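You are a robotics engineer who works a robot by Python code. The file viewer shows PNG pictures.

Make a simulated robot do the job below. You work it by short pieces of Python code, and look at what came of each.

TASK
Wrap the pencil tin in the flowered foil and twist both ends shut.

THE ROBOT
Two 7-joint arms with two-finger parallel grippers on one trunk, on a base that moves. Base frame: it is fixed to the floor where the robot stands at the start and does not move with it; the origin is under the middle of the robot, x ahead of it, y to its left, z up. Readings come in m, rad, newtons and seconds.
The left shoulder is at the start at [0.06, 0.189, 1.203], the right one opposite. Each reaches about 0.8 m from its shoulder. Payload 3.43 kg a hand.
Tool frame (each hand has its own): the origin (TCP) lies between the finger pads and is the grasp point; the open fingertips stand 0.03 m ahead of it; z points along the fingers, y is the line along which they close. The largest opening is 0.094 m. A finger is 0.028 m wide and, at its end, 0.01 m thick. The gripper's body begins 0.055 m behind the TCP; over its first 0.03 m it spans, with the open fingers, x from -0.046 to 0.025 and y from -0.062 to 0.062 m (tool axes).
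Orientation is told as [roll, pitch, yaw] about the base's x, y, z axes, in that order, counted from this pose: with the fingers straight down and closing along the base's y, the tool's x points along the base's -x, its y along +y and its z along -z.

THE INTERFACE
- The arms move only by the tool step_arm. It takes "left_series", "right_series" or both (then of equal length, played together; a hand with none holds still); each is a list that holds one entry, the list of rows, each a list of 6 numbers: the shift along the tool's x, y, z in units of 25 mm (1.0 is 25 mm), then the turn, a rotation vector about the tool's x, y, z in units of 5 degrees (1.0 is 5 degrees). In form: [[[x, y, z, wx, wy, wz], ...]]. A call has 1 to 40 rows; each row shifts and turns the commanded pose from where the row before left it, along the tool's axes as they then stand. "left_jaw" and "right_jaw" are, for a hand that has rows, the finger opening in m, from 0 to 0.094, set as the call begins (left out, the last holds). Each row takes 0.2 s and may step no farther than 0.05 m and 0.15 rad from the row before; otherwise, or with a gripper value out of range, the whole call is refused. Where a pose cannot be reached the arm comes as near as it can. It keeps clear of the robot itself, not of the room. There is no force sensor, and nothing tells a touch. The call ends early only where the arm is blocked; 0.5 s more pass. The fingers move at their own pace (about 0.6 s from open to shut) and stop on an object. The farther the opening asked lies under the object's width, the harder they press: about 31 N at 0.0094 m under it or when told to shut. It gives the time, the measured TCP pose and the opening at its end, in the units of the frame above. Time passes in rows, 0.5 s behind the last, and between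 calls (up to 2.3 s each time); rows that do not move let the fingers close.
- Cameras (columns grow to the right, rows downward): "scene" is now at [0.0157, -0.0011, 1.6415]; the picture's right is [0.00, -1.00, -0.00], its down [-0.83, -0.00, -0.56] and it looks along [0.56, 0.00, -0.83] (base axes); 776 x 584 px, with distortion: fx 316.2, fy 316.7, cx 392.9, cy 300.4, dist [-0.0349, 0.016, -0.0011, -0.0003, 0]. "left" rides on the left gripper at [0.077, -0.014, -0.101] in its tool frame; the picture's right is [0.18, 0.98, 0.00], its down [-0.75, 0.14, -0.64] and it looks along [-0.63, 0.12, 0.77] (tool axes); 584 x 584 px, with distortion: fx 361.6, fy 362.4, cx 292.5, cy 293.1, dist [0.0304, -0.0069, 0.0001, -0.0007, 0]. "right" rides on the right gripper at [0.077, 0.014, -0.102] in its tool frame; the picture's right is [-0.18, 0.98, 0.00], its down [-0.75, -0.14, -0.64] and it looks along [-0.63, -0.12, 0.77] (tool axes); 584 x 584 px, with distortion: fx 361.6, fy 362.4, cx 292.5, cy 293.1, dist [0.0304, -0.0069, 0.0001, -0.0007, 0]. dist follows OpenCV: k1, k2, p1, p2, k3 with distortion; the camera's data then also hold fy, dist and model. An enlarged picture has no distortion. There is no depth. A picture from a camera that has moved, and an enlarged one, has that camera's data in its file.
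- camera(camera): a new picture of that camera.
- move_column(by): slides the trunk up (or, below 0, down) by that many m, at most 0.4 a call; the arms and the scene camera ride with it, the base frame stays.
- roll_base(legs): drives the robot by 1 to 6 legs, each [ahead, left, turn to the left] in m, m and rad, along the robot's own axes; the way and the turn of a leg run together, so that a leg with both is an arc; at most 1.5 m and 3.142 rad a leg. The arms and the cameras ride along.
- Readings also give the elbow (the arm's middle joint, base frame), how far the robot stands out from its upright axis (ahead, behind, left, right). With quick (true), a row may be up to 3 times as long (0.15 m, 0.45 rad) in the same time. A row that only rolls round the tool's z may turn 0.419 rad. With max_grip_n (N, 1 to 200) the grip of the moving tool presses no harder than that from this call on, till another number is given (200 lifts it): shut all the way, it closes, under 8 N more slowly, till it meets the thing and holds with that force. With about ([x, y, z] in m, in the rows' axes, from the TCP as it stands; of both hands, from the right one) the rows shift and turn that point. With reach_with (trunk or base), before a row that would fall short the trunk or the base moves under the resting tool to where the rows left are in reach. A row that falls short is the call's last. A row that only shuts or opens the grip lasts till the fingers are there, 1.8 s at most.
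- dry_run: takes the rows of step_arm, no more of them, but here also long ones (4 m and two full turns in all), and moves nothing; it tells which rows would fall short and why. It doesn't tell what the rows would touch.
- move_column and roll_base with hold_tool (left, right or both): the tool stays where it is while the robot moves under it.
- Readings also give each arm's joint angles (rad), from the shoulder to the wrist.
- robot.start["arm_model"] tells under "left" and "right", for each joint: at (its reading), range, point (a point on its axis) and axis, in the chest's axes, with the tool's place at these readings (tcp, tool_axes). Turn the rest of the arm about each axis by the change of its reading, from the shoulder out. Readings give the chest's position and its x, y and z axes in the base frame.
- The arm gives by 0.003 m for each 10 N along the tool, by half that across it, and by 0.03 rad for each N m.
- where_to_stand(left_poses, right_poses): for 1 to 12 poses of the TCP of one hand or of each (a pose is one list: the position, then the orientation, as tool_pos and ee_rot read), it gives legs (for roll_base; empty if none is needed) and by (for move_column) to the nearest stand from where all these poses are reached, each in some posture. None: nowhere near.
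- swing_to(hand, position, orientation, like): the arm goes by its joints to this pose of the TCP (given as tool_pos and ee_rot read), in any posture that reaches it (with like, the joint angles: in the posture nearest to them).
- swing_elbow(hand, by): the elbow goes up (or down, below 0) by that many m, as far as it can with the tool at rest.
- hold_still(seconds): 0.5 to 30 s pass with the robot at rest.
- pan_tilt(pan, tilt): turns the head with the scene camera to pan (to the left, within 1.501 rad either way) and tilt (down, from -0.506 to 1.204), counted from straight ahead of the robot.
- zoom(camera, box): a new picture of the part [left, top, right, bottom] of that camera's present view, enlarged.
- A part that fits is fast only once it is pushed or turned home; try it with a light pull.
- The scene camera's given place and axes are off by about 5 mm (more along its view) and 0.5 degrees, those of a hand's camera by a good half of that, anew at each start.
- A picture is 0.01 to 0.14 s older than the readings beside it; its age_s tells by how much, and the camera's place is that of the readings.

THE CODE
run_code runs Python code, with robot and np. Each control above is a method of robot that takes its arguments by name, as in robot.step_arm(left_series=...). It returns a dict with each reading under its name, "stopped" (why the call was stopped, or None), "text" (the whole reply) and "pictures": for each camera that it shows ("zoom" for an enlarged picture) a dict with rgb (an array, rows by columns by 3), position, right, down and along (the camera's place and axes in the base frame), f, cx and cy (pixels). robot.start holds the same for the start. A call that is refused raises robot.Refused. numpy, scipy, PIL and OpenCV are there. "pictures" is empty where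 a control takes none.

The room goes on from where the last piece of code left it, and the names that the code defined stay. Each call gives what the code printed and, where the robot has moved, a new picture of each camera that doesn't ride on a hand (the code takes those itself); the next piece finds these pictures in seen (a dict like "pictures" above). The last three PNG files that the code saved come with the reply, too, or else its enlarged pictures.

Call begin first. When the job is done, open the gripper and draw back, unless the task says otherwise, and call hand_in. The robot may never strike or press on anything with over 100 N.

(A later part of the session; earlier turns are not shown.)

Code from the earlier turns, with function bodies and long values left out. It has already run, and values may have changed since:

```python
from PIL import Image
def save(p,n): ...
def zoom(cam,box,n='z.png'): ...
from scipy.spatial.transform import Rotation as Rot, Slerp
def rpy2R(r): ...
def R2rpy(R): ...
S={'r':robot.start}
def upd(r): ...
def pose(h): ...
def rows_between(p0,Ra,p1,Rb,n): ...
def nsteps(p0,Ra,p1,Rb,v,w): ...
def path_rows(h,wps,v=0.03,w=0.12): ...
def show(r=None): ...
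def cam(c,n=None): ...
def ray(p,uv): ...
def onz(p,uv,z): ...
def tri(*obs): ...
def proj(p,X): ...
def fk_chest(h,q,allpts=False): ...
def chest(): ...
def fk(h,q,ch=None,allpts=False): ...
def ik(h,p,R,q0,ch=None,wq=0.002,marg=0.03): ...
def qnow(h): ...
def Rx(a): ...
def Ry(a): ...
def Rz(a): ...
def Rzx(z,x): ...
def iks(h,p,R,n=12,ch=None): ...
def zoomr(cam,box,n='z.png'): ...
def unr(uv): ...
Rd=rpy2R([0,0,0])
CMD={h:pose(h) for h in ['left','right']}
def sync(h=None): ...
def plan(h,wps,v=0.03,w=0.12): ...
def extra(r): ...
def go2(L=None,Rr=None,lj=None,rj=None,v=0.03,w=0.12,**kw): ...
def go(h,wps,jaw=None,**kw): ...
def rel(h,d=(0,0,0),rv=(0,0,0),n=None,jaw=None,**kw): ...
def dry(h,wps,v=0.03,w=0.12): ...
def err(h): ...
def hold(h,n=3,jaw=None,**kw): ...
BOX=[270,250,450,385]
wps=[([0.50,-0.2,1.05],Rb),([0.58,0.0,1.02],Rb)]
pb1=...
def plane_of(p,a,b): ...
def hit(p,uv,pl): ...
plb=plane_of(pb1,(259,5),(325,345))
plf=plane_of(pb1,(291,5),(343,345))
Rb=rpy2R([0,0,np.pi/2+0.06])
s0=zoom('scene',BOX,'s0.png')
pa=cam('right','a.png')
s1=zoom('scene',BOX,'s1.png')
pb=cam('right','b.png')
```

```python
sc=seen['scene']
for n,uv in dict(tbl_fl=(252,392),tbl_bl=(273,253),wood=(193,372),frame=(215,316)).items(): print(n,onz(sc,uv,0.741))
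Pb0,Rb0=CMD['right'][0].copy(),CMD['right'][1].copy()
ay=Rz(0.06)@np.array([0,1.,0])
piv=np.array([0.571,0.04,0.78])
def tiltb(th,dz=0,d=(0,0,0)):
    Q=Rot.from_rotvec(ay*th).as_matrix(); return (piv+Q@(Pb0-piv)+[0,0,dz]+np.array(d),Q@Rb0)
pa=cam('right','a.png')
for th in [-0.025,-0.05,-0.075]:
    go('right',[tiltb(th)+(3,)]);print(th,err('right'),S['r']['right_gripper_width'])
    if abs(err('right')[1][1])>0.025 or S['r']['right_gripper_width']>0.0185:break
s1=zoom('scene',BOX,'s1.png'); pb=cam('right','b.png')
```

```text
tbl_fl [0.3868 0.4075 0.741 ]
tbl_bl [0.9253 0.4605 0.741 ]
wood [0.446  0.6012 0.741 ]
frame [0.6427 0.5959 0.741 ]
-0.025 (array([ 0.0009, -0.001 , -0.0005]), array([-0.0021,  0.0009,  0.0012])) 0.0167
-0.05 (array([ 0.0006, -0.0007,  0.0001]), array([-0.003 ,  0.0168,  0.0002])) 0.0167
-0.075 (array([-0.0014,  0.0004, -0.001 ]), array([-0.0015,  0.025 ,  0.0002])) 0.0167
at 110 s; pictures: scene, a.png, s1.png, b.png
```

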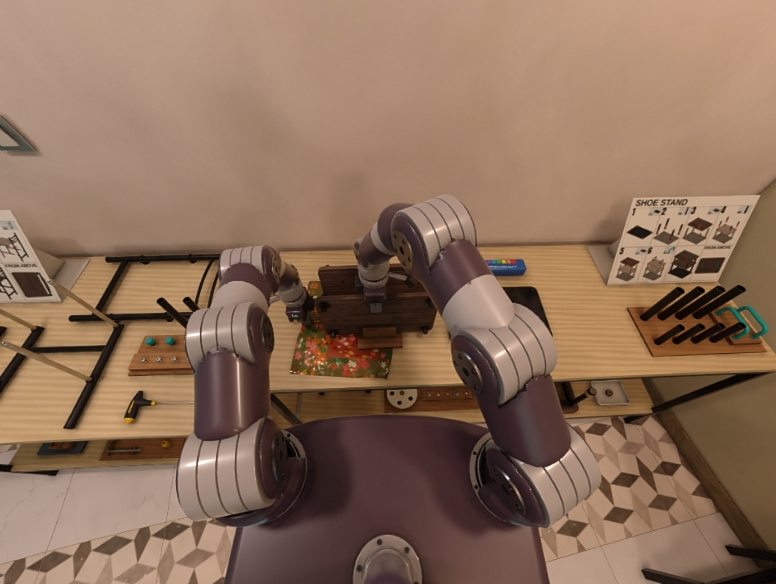

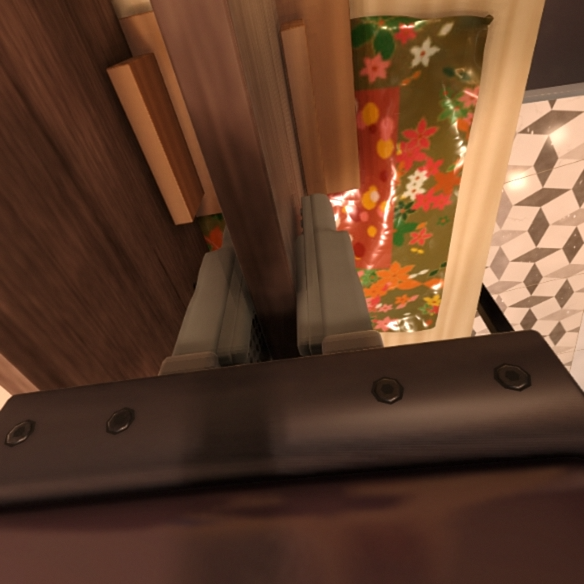

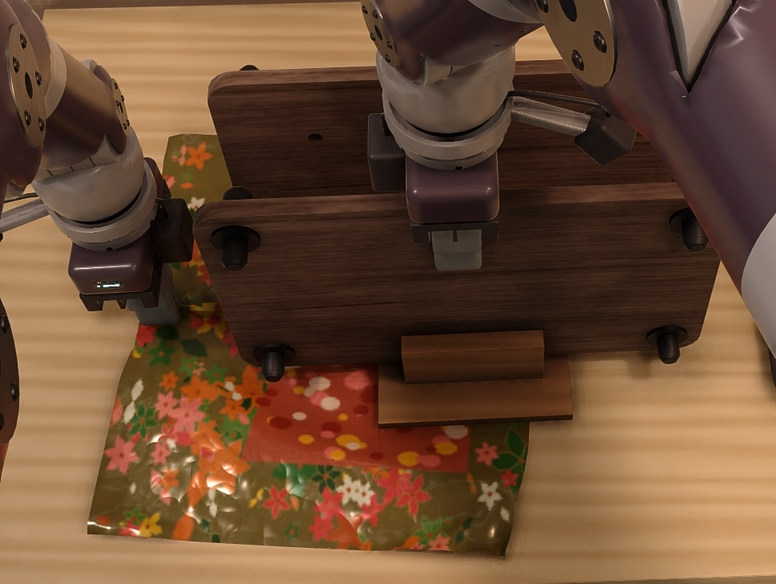

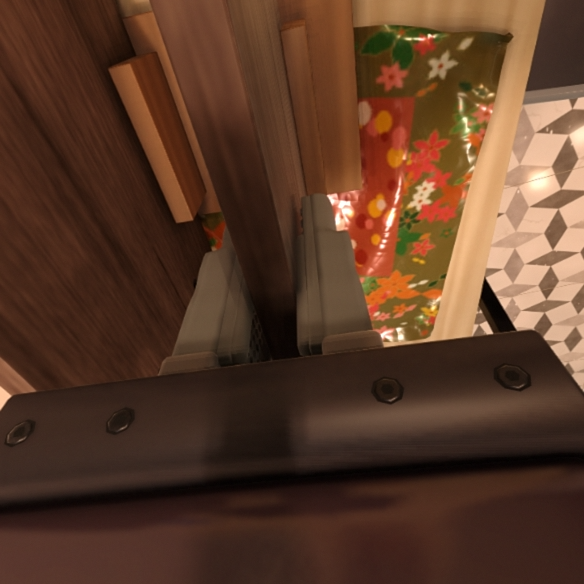

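```python
for i in range(2):
    rel('left',(0,0.01,0),n=4);print(err('left'),S['r']['left_gripper_width'],err('right'),S['r']['right_gripper_width'])
s1=zoom('scene',BOX,'s1.png'); pb=cam('right','b.png')
```

```text
(array([ 0.0007, -0.0012, -0.0005]), array([-0.0021,  0.0009,  0.0007])) 0.0018 (array([-0.0013,  0.0001, -0.0012]), array([-0.0029,  0.0299,  0.0042])) 0.0167
(array([ 0.0025, -0.0001, -0.0003]), array([-0.0021,  0.0009,  0.0017])) 0.0019 (array([-0.0013,  0.0001, -0.0012]), array([-0.0009,  0.03  ,  0.0042])) 0.0167
at 112 s; pictures: scene, s1.png, b.png
```

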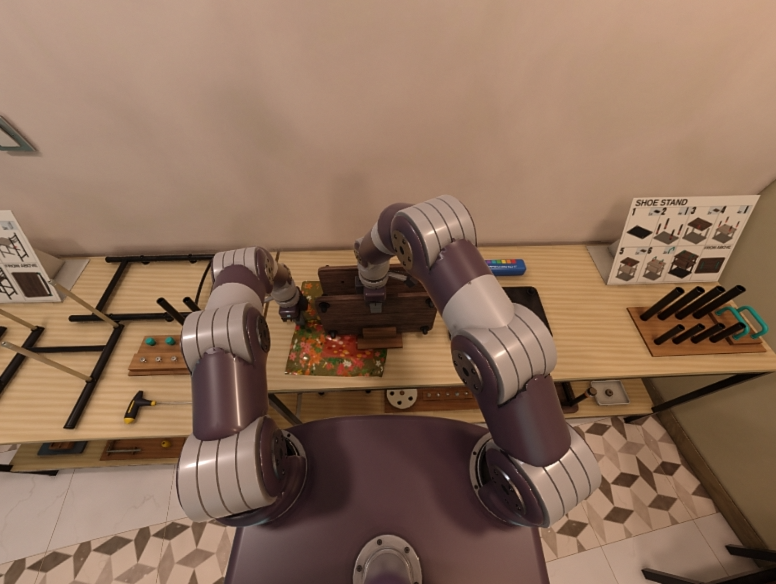

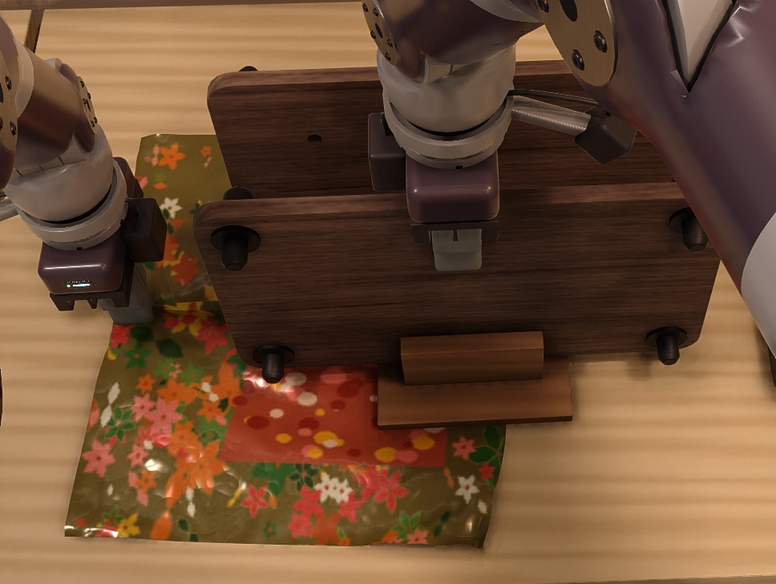

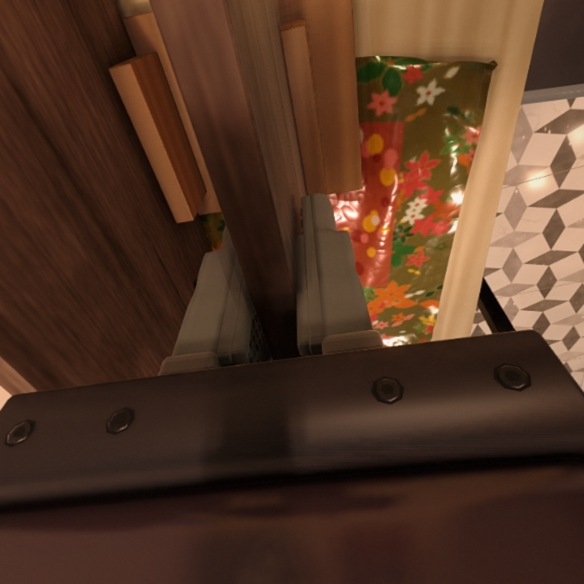

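```python
rel('left',(0,0.095,0),v=0.006);print(err('left'),S['r']['left_gripper_width'],err('right'),S['r']['right_gripper_width'])
s1=zoom('scene',[230,240,450,405],'s1.png'); pb=cam('right','b.png'); pa=cam('left','a.png')
```

```text
(array([ 0.0015,  0.0004, -0.0012]), array([-0.0021,  0.0009,  0.0037])) 0.0019 (array([-0.0012,  0.0002, -0.0013]), array([-0.0008,  0.03  ,  0.0022])) 0.0163
at 116 s; pictures: scene, s1.png, b.png, a.png
```

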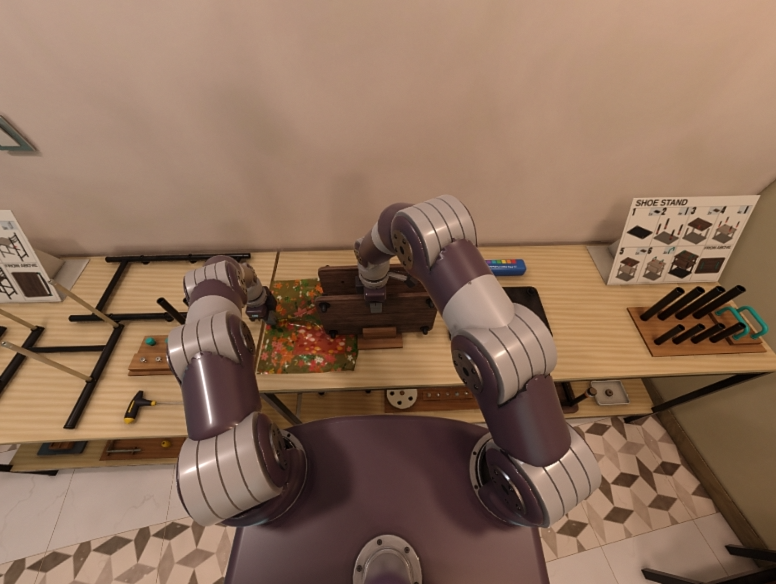

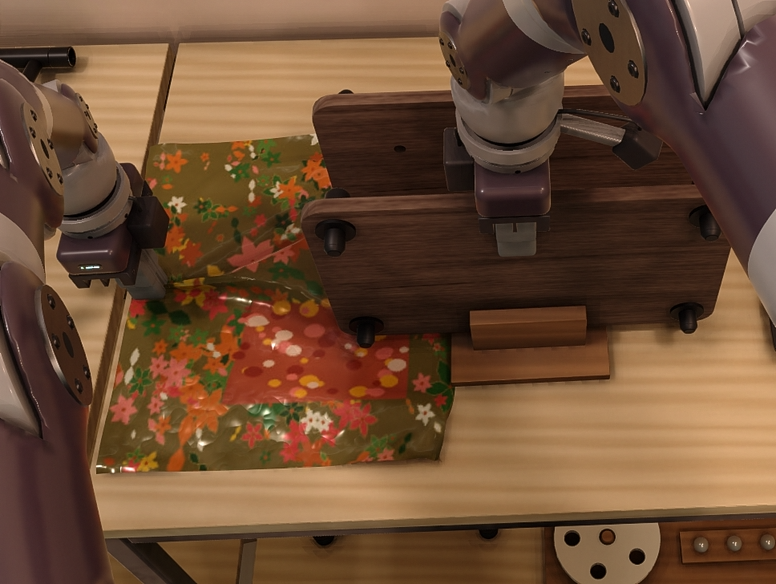

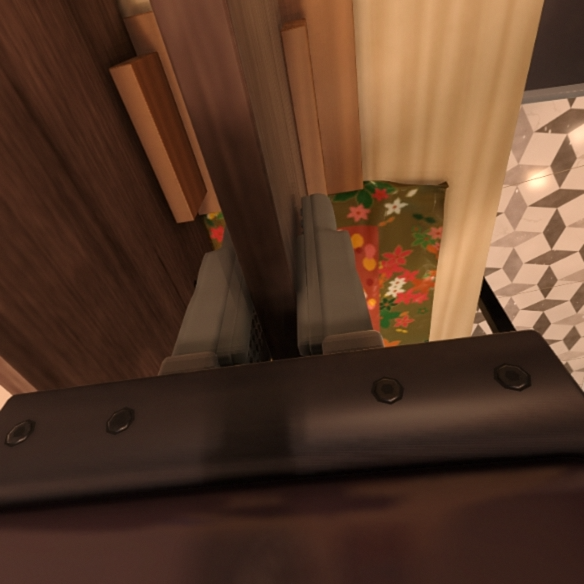

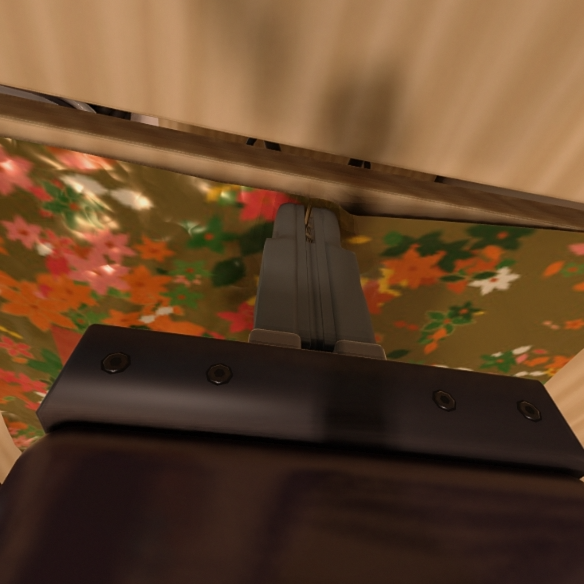

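```python
rel('left',(0,0.0,0.005),n=2)
rel('left',(0,0.04,0.0),v=0.006);print(err('left'))
go('right',[tiltb(-0.075,0,(0,-0.025,0))+(8,)]);print(err('right'),S['r']['right_gripper_width'])
for th in [-0.05,-0.025,0]:
    go('right',[tiltb(th,0,(0,-0.025,0))+(3,)]);print(th,err('right'))
go('right',[tiltb(0,-0.008,(0,-0.025,0))+(4,)]);print(err('right'))
s1=zoom('scene',[230,240,450,405],'s1.png'); pb=cam('right','b.png'); pa=cam('left','a.png')
```

```text
(array([ 0.0012, -0.0008, -0.0013]), array([-0.0011,  0.0009,  0.0027]))
(array([-0.0004,  0.    , -0.0005]), array([-0.0007,  0.029 , -0.0008])) 0.0165
-0.05 (array([-0.0025, -0.0014, -0.0007]), array([-0.0004,  0.024 , -0.0018]))
-0.025 (array([-0.0007, -0.0009, -0.    ]), array([-0.0027,  0.0109,  0.0002]))
0 (array([-0.0009, -0.0003,  0.0011]), array([ 0.0011,  0.0151, -0.0008]))
(array([-0.0006, -0.0007,  0.0006]), array([-0.0009,  0.015 , -0.0008]))
at 125 s; pictures: scene, s1.png, b.png, a.png
```

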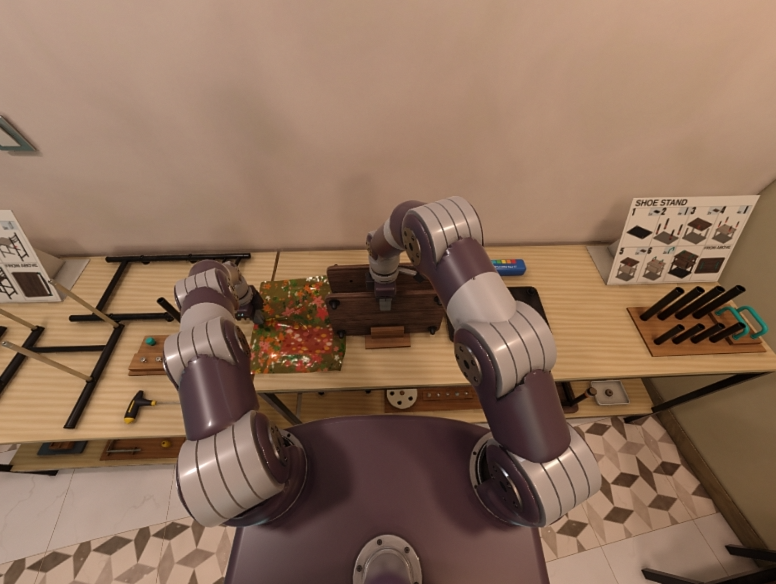

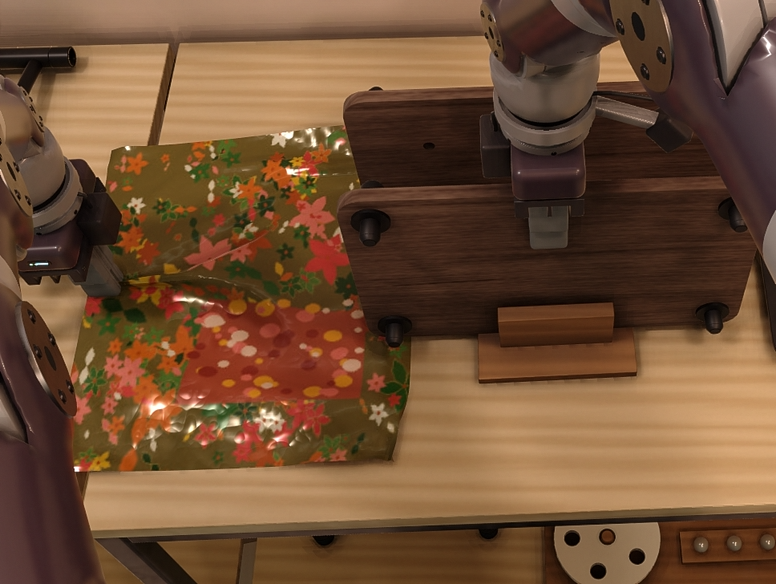

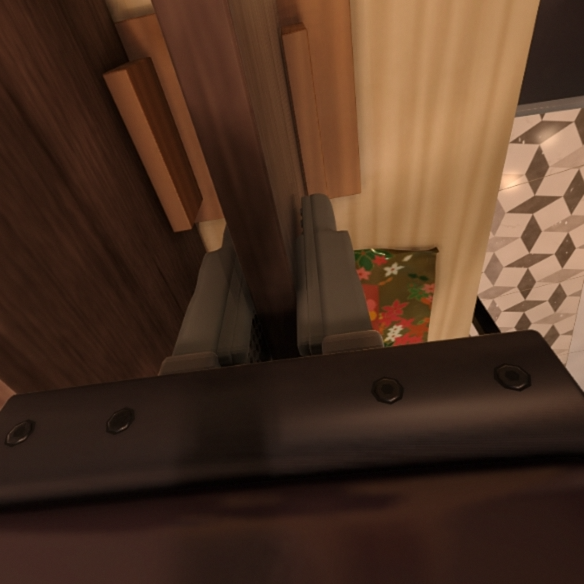

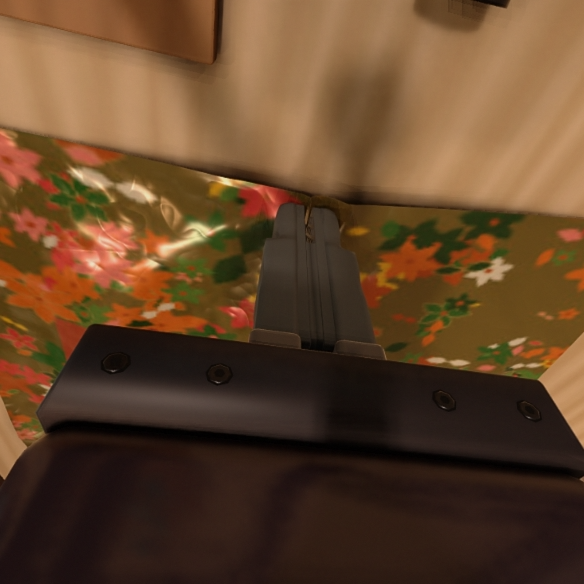

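```python
hold('right',4,0.045)
rel('right',(0,0,0.085),v=0.02);sync('right')
pb2=cam('right','a.png')
print('left things',onz(pa,(215,62),0.75),onz(pa,(505,5),0.76))
wps=[([0.48,-0.1,1.04],None),([0.40,-0.12,1.02],Rz(np.pi/2)@Rd)]
if dry('right',wps):
    go('right',wps,jaw=0.094); pb=cam('right','b.png')
```

```text
left things [0.5695 0.4774 0.75  ] [0.6408 0.5087 0.76  ]
right 8 every row is in reach
at 130 s; pictures: scene, a.png, b.png
```

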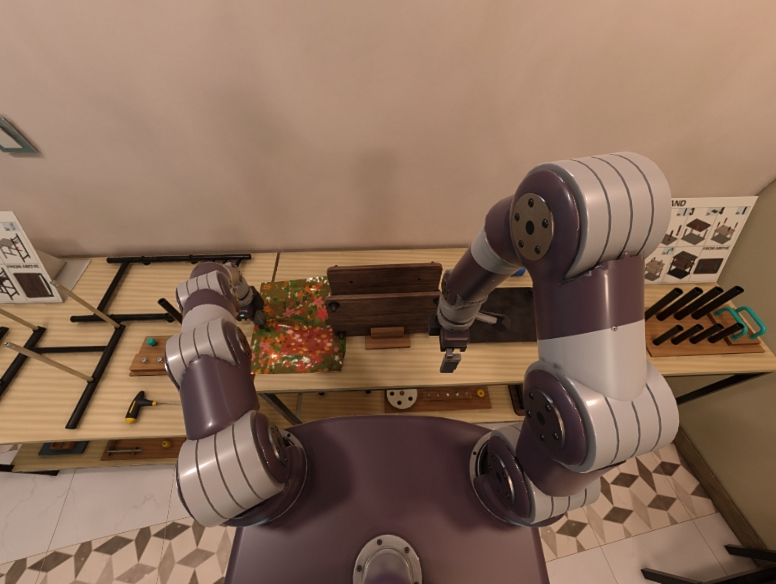

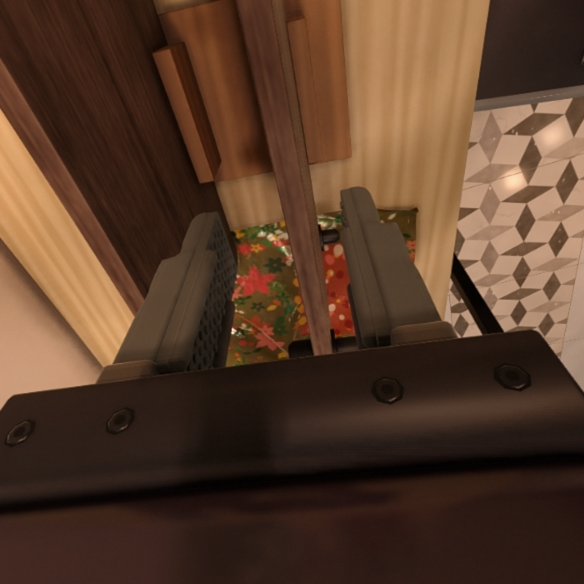

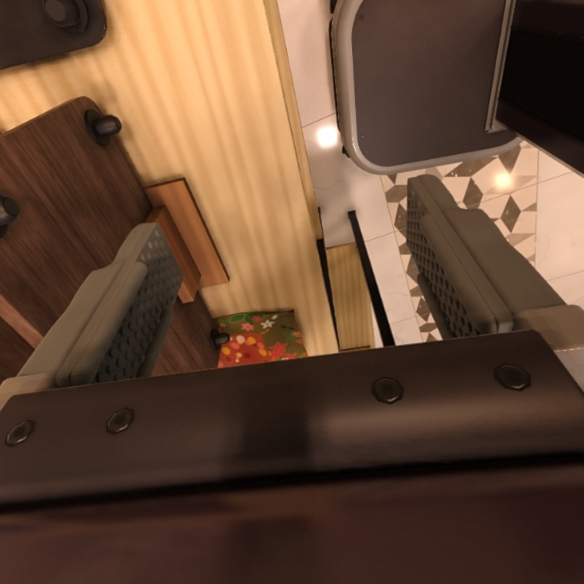

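```python
for z in [0.1,0.2,0.3]: print(z,onz(pb,(331,40),z),onz(pb,(342,140),z),onz(pb,(450,165),z))
print('table edge',onz(pb,(277,10),0.74),onz(pb,(318,220),0.74),'leg foot',onz(pb,(320,208),0.0),onz(pb,(352,212),0.0))
print('rack',onz(pb,(184,178),0.751),onz(pb,(229,280),0.751))
c,C=chest()
for dz in [0.05,0,-0.05,-0.1]:
    for x in [0.68,0.70,0.72,0.74]:
        ch=(c+[0,0.2,dz],C)
        q,e,er=ik('right',np.array([x,0.015,0.94]),Rb,[0,1.1,0.1,1.0,0,0.8,-1.6],ch,marg=0.0)
        print(dz,x,q,round(e,4),round(er,3))
```

```text
0.1 [ 0.3159 -0.0862  0.1   ] [0.3112 0.1382 0.1   ] [0.0172 0.2631 0.1   ]
0.2 [ 0.3231 -0.0972  0.2   ] [0.3188 0.1053 0.2   ] [0.0535 0.2179 0.2   ]
0.3 [ 0.3302 -0.1081  0.3   ] [0.3264 0.0724 0.3   ] [0.0899 0.1728 0.3   ]
table edge [ 0.4032 -0.1844  0.74  ] [0.396  0.0124 0.74  ] leg foot [0.397  0.3771 0.    ] [0.2918 0.4118 0.    ]
rack [ 0.5279 -0.0678  0.751 ] [0.5213 0.0714 0.751 ]
0.05 0.68 [-0.0033  1.2732  0.1032  0.9139  0.0024  0.8506 -1.6293] 0.0 0.0
0.05 0.7 [-0.0031  1.4066  0.0006  0.7736  0.0022  0.9599 -1.6291] 0.0 0.0
0.05 0.72 [-0.0031  1.5447 -0.2108  0.8073  0.0021  0.9599 -1.6291] 0.0049 0.04
0.05 0.74 [-0.003   1.581  -0.2134  0.7297  0.0021  0.9599 -1.6291] 0.0109 0.084
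0 0.68 [-0.0031  1.152   0.1004  0.9864  0.0023  0.9021 -1.6293] 0.0 0.0
0 0.7 [-0.003   1.3571 -0.1954  1.0092  0.0021  0.9599 -1.6292] 0.0011 0.01
0 0.72 [-0.0029  1.4004 -0.2115  0.941   0.0021  0.9599 -1.6292] 0.0057 0.051
0 0.74 [-0.0028  1.4376 -0.2134  0.864   0.0021  0.9599 -1.6292] 0.0109 0.093
-0.05 0.68 [-0.0029  1.1344 -0.0925  1.138   0.0022  0.9599 -1.6293] 0.0001 0.001
-0.05 0.7 [-0.0028  1.2286 -0.2096  1.1244  0.0021  0.9599 -1.6293] 0.0039 0.038
-0.05 0.72 [-0.0028  1.2666 -0.2127  1.0508  0.0021  0.9599 -1.6293] 0.0081 0.076
-0.05 0.74 [-0.0027  1.3048 -0.2137  0.9743  0.0021  0.9599 -1.6293] 0.0127 0.116
-0.1 0.68 [-0.0028  1.0647 -0.2101  1.2841  0.0021  0.9599 -1.6294] 0.0042 0.042
-0.1 0.7 [-0.0027  1.1033 -0.2126  1.2128  0.0021  0.9599 -1.6294] 0.0078 0.078
-0.1 0.72 [-0.0026  1.1421 -0.2135  1.1389  0.0021  0.9599 -1.6294] 0.0116 0.113
-0.1 0.74 [-0.0025  1.1816 -0.214   1.0632  0.0021  0.9599 -1.6294] 0.0159 0.15
at 130 s; pictures: none, as the robot has not moved
```

```python
for uv in [(237,3),(312,345),(273,3),(330,345)]: print(onz(pb2,uv,0.957))
print('rack base',onz(pb2,(351,157),0.751))
wps=[([0.50,-0.05,1.04],Rb),([0.5725,0.015,1.02],Rb),([0.5725,0.015,0.932],Rb)]
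go('right',wps,jaw=0.045,v=0.02);print(err('right'))
pb=cam('right','a.png')
hold('right',5,0.0);show();print(err('right'))
pb=cam('right','b.png')
```

```text
[ 0.581  -0.0611  0.957 ]
[0.5711 0.1197 0.957 ]
[ 0.5685 -0.0596  0.957 ]
[0.559  0.1212 0.957 ]
rack base [0.5191 0.0731 0.751 ]
(array([ 0.0027, -0.0024,  0.0007]), array([ 0.0038,  0.0032, -0.0058]))
t 136.0 stopped None
  left [0.606, 0.424, 0.7796] [-0.001, -0.041, -1.518] w 0.0019 q [0.48, 1.527, 0.159, 0.7, 0.051, 0.773, -2.035]
  right [0.5747, 0.0124, 0.9326] [0.015, -0.006, 1.632] w 0.0161 q [-0.431, 0.939, 0.201, 1.349, 0.014, 0.663, -1.213]
(array([ 0.0022, -0.0026,  0.0006]), array([0.0051, 0.0153, 0.0012]))
at 136 s; pictures: scene, a.png, b.png
```

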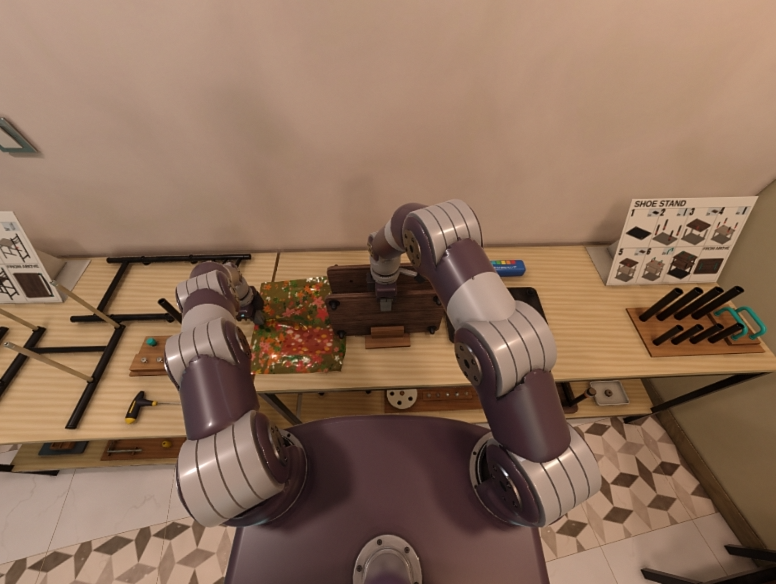

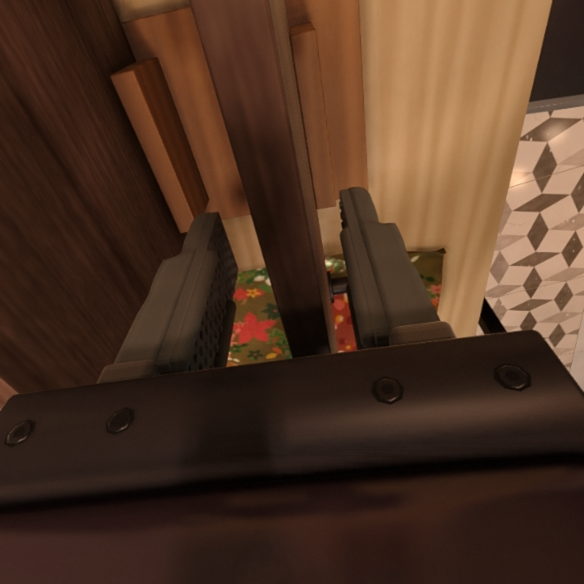

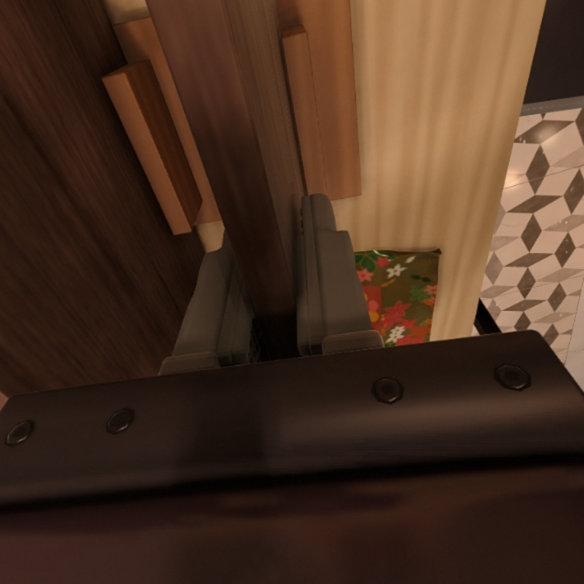

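```python
Pb0,Rb0=CMD['right'][0].copy()+[0,0,0.005],CMD['right'][1].copy()
piv=np.array([0.5725,0.015,0.78])
def rackpose(th,dz=0,d=(0,0,0),yaw=0):
    p,R=tiltb(th,dz); Q=Rz(yaw); return (piv+Q@(p-piv)+np.array(d),Q@R)
go('right',[rackpose(0)+(2,),rackpose(-0.08)+(8,)]);print(err('right'),S['r']['right_gripper_width'])
pa=cam('right','a.png')
go('right',[rackpose(-0.08,0.004)+(3,)]);print(err('right'),S['r']['right_gripper_width'])
pb=cam('right','b.png')
go('right',[rackpose(-0.08,0.004,(0,0.005,0),-0.2)+(8,)]);print(err('right'),S['r']['right_gripper_width'])
pc=cam('right','c.png')
Image.fromarray(np.hstack([pa['rgb'],pb['rgb'],pc['rgb']])).save('ab.png')
s1=zoom('scene',[230,240,450,405],'s1.png')
```

```text
(array([ 0.004 , -0.0012, -0.0001]), array([0.0012, 0.0291, 0.0032])) 0.0161
(array([ 0.002 , -0.0015, -0.0041]), array([0.0018, 0.0362, 0.0013])) 0.0161
(array([ 0.001 , -0.0031, -0.0034]), array([0.0052, 0.0306, 0.0052])) 0.0163
at 141 s; pictures: scene, c.png, ab.png, s1.png
```

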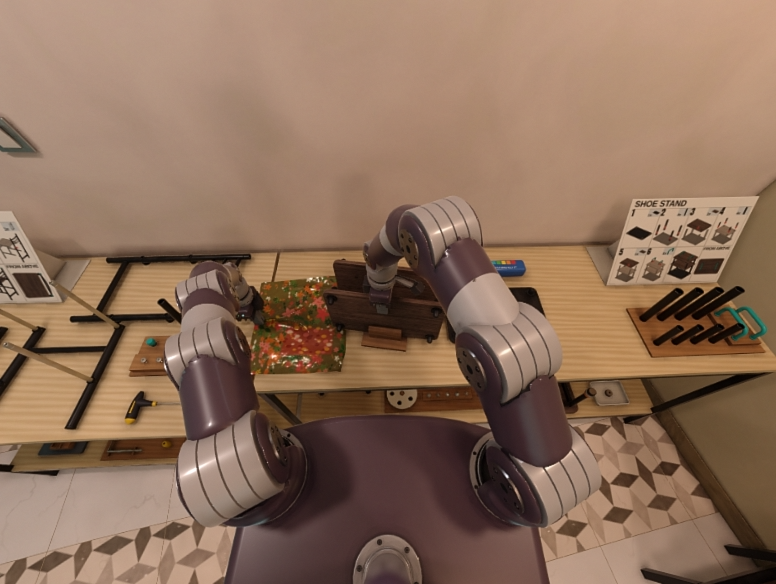

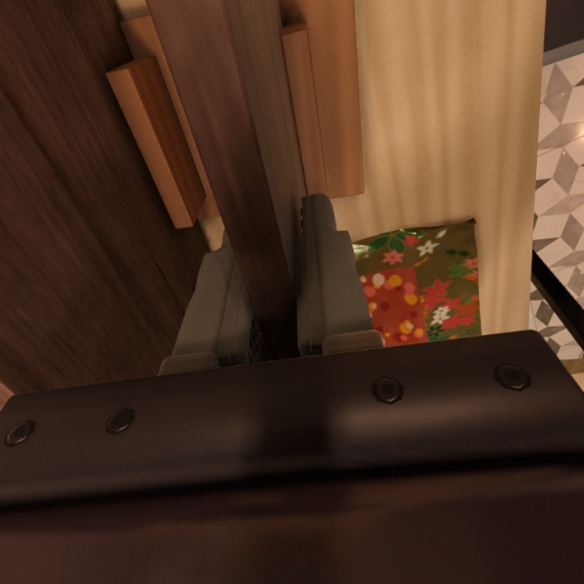

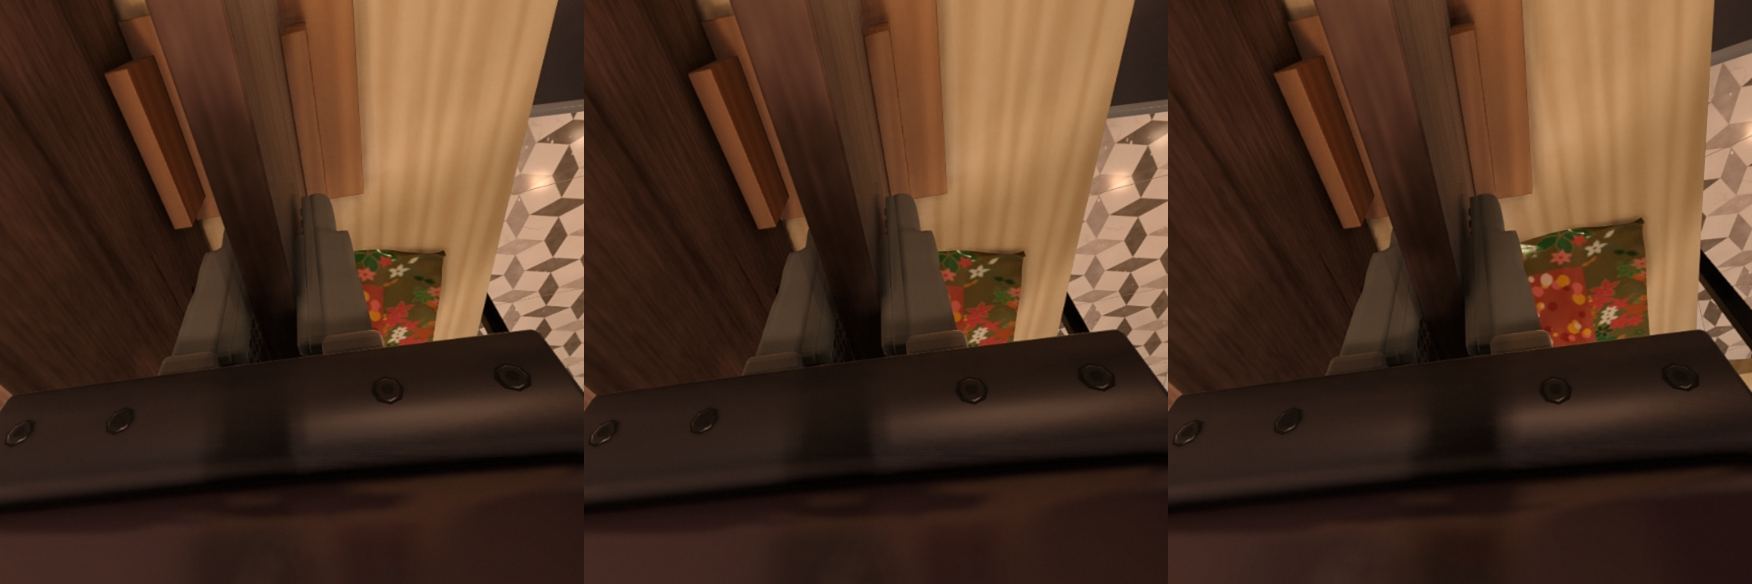

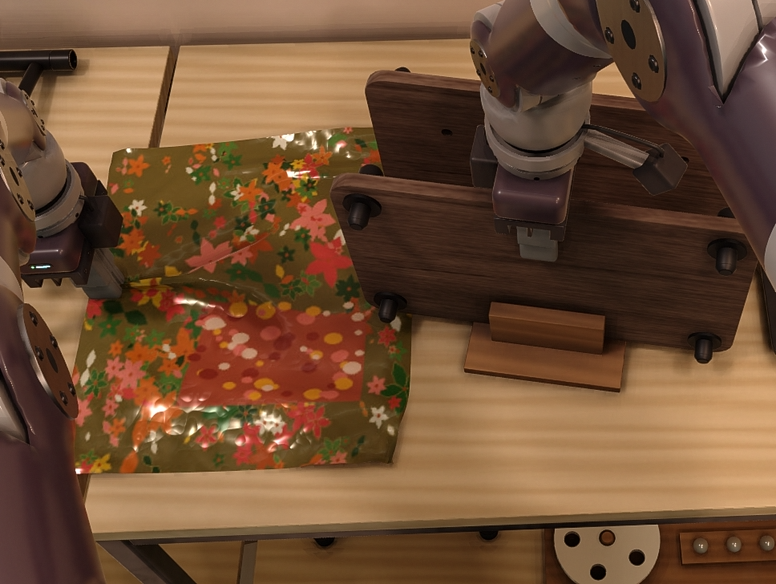

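```python
go('right',[rackpose(-0.08,0.004,(0.008,0.015,0),-0.55)+(10,),rackpose(-0.08,0.004,(0.015,0.018,0),-0.9)+(10,)]);print(err('right'),S['r']['right_gripper_width'])
pc=cam('right','c.png')
s1=zoom('scene',[270,230,490,395],'s1.png')
```

```text
(array([ 0.0002, -0.0021, -0.0041]), array([0.0228, 0.0165, 0.0042])) 0.0167
at 146 s; pictures: scene, c.png, s1.png
```

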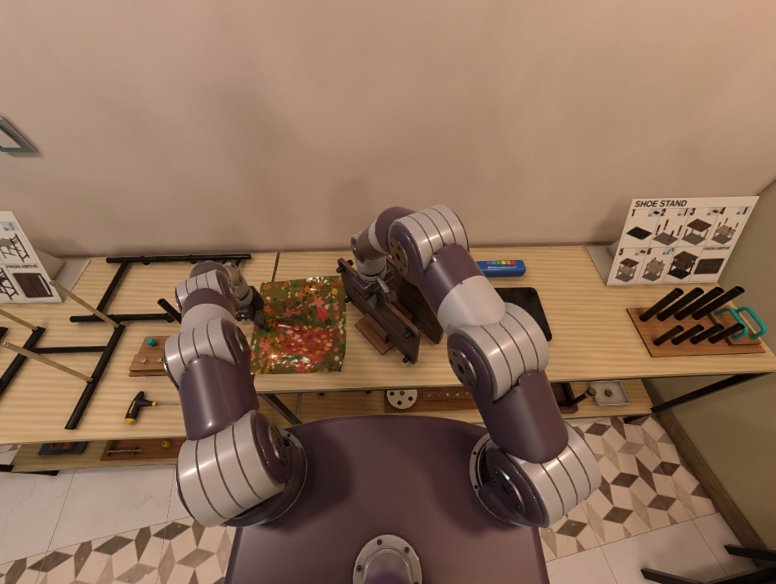

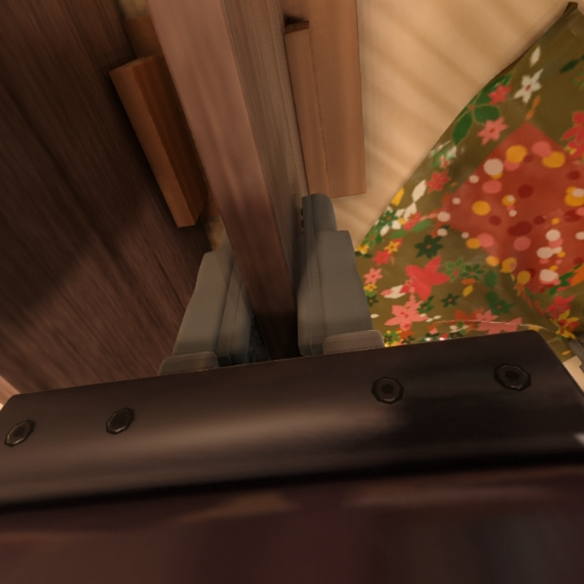

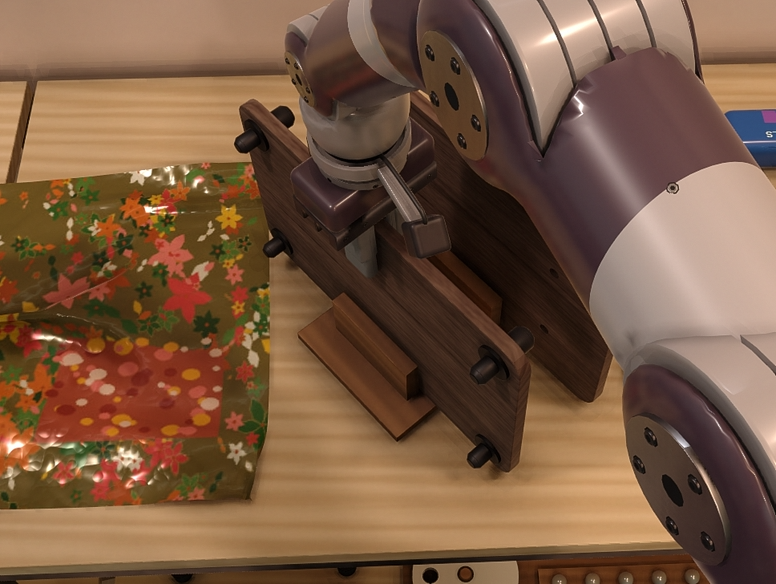

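```python
D=(0.04,-0.026,0)
go('right',[rackpose(-0.08,0.004,(0.03,0.012,0),-1.57)+(16,),rackpose(-0.08,0.004,D,-1.57)+(8,)]);print(err('right'),S['r']['right_gripper_width'])
go('right',[rackpose(-0.08,0.0,D,-1.57)+(2,),rackpose(-0.04,0.0,D,-1.57)+(4,),rackpose(-0.01,0,D,-1.57)+(4,),rackpose(-0.01,-0.004,D,-1.57)+(3,)]);print(err('right'))
pc=cam('right','c.png')
RACK_SIDE=pose('right');print(RACK_SIDE)
hold('right',4,0.045)
rel('right',(0,0,0.09),v=0.02)
pc=cam('right','d.png')
s1=zoom('scene',[270,230,490,395],'s1.png')
```

```text
(array([ 0.0012, -0.0015, -0.0001]), array([ 0.0008,  0.0031, -0.0028])) 0.0169
(array([ 0.0016, -0.0011,  0.0031]), array([-0.01  ,  0.0004,  0.0022]))
(array([ 0.614 , -0.0105,  0.9361]), array([[-0.998 , -0.063 ,  0.0003],
       [-0.063 ,  0.9978, -0.02  ],
       [ 0.001 , -0.02  , -0.9998]]))
at 158 s; pictures: scene, c.png, d.png, s1.png
```

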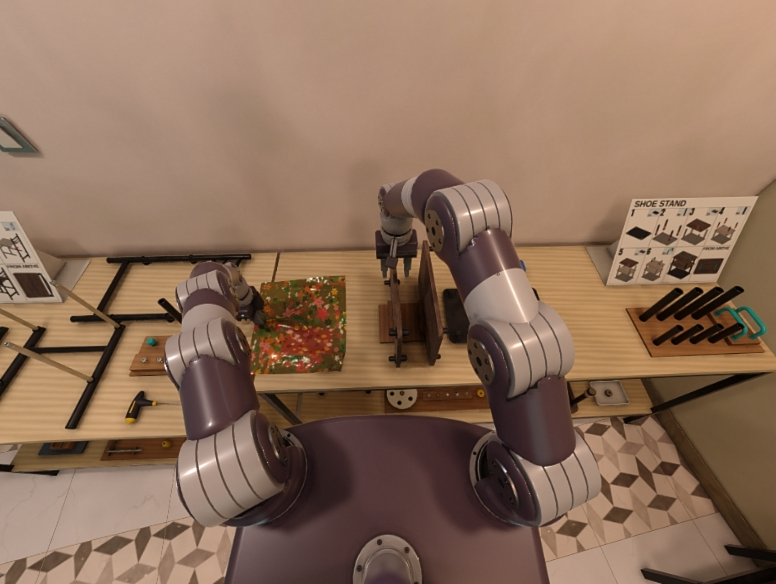

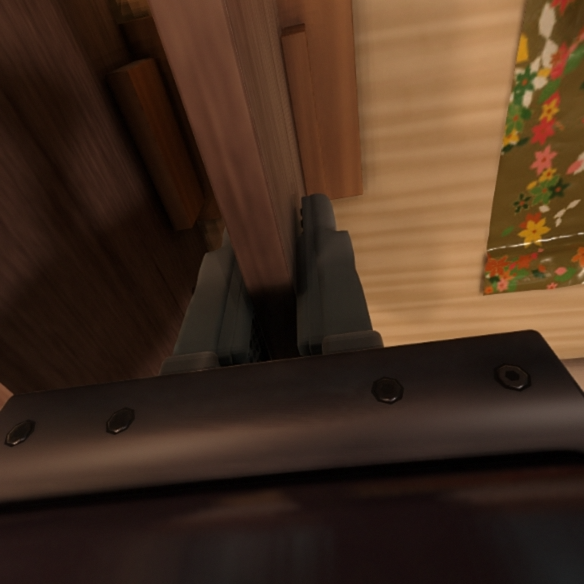

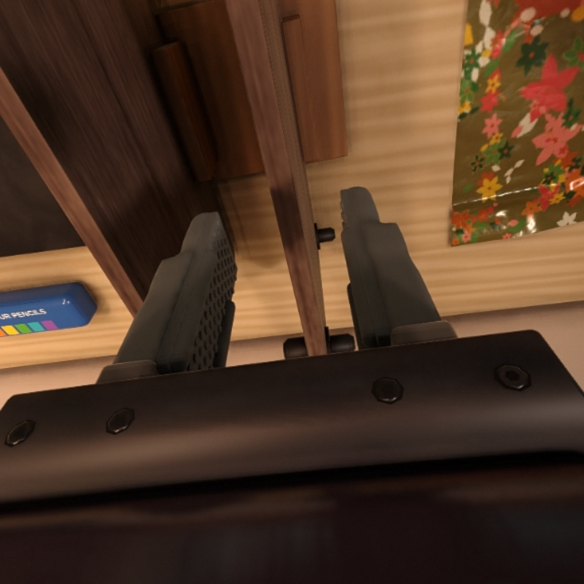

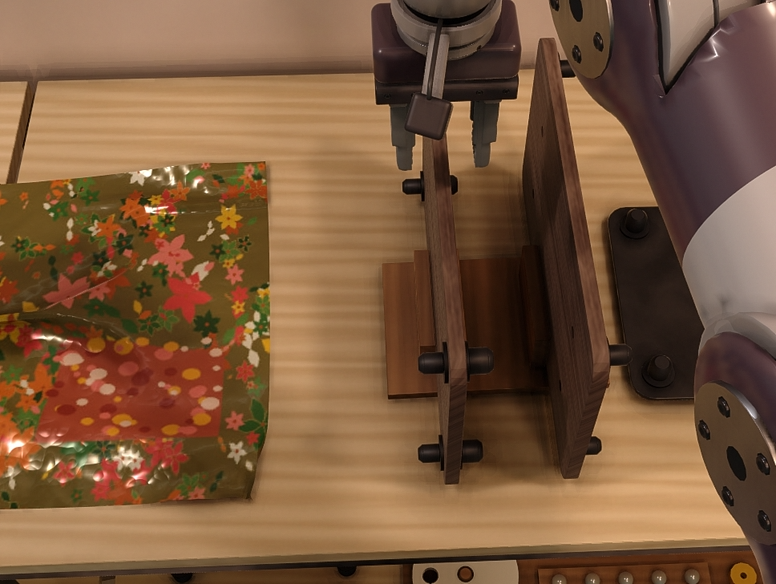

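```python
go('right',[([0.50,-0.30,1.06],Rd)],jaw=0.094)
p,R=CMD['left']
go('left',[([0.575,0.385,0.778],R,12),([0.575,0.385,0.7715],R,3)]);print(err('left'))
pa=cam('left','a.png')
hold('left',3,0.015);hold('left',3,0.03);hold('left',3,0.04)
pb=cam('left','b.png')
rel('left',(0,0,0.03),n=4)
pc=cam('left','c.png')
Image.fromarray(np.hstack([pa['rgb'],pb['rgb'],pc['rgb']])).save('ab.png')
s1=zoom('scene',[220,250,400,385],'s1.png')
```

```text
(array([ 0.0004, -0.0012, -0.0005]), array([ 0.001 , -0.0009,  0.0028]))
at 168 s; pictures: scene, c.png, ab.png, s1.png
```

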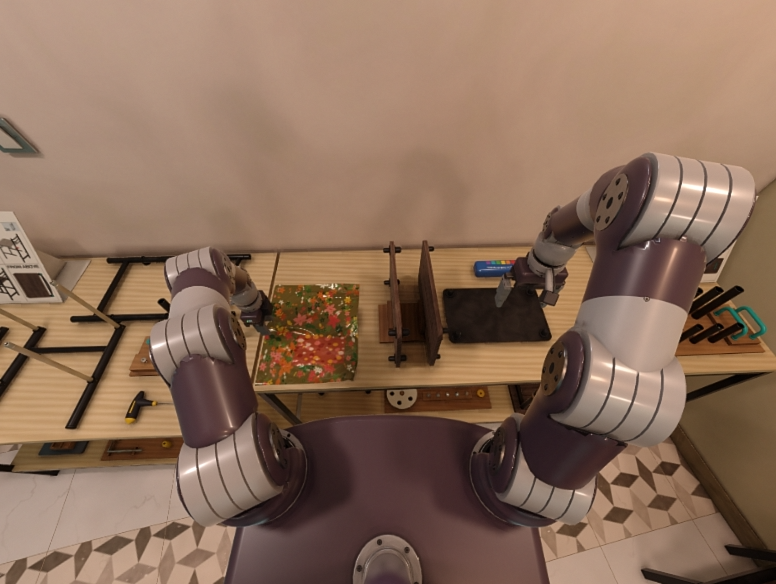

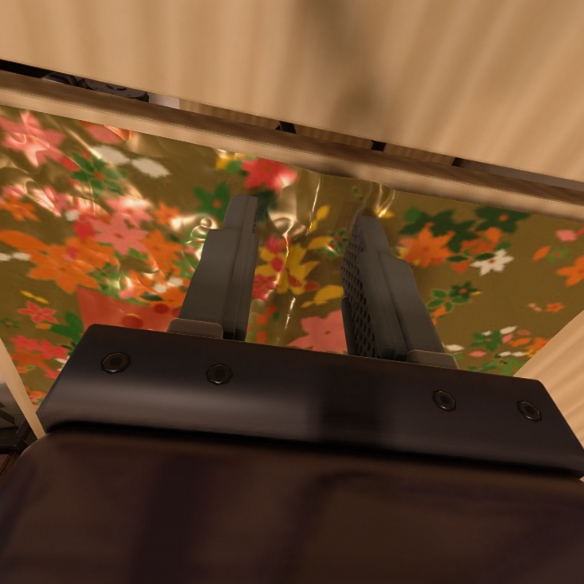

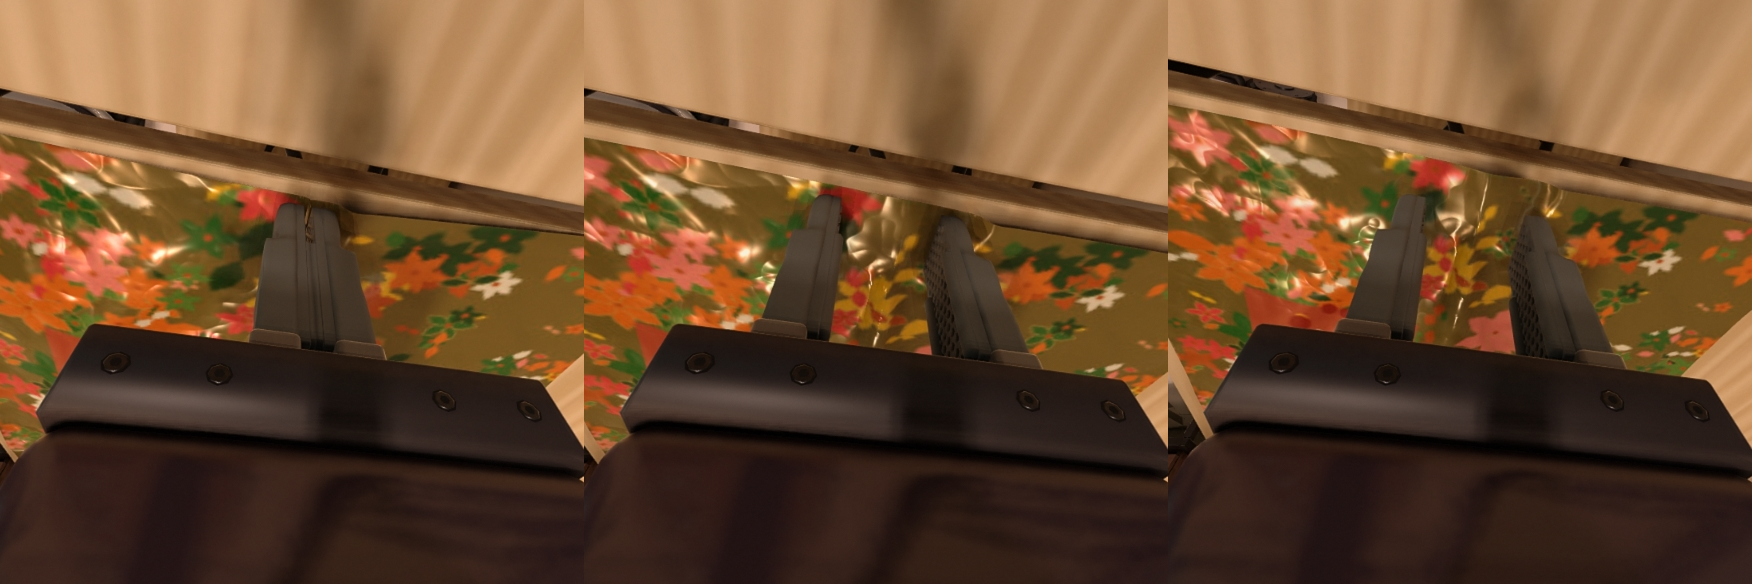

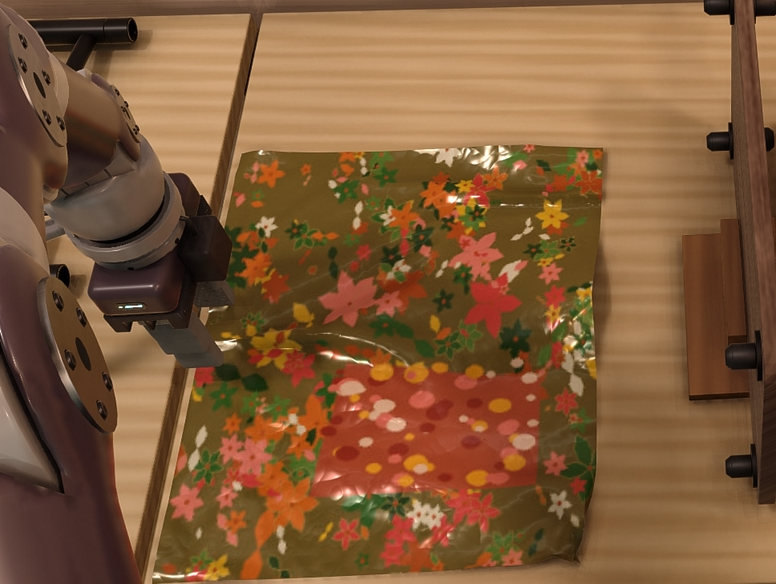

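```python
go('left',[([0.52,0.33,0.90],None),([0.42,0.30,1.0],Rd)])
Rv=Rzx([0.45,0,-0.89],[-1,0,0])
go('right',[([0.68,-0.30,0.95],Rv)])
t1=cam('right','a.png')
go('right',[([0.68,-0.47,0.90],Rv)])
t2=cam('right','b.png');show()
```

```text
t 176.8 stopped None
  left [0.4207, 0.2976, 1.0003] [-0.004, 0.003, -0.005] w 0.0398 q [0.377, 0.216, 0.574, 1.986, 0.01, 0.367, -0.389]
  right [0.6814, -0.4717, 0.8975] [0.009, -0.468, 0.0] w 0.0937 q [0.565, 1.197, 0.291, 0.827, 0.557, 0.49, -1.018]
at 177 s; pictures: scene, a.png, b.png
```

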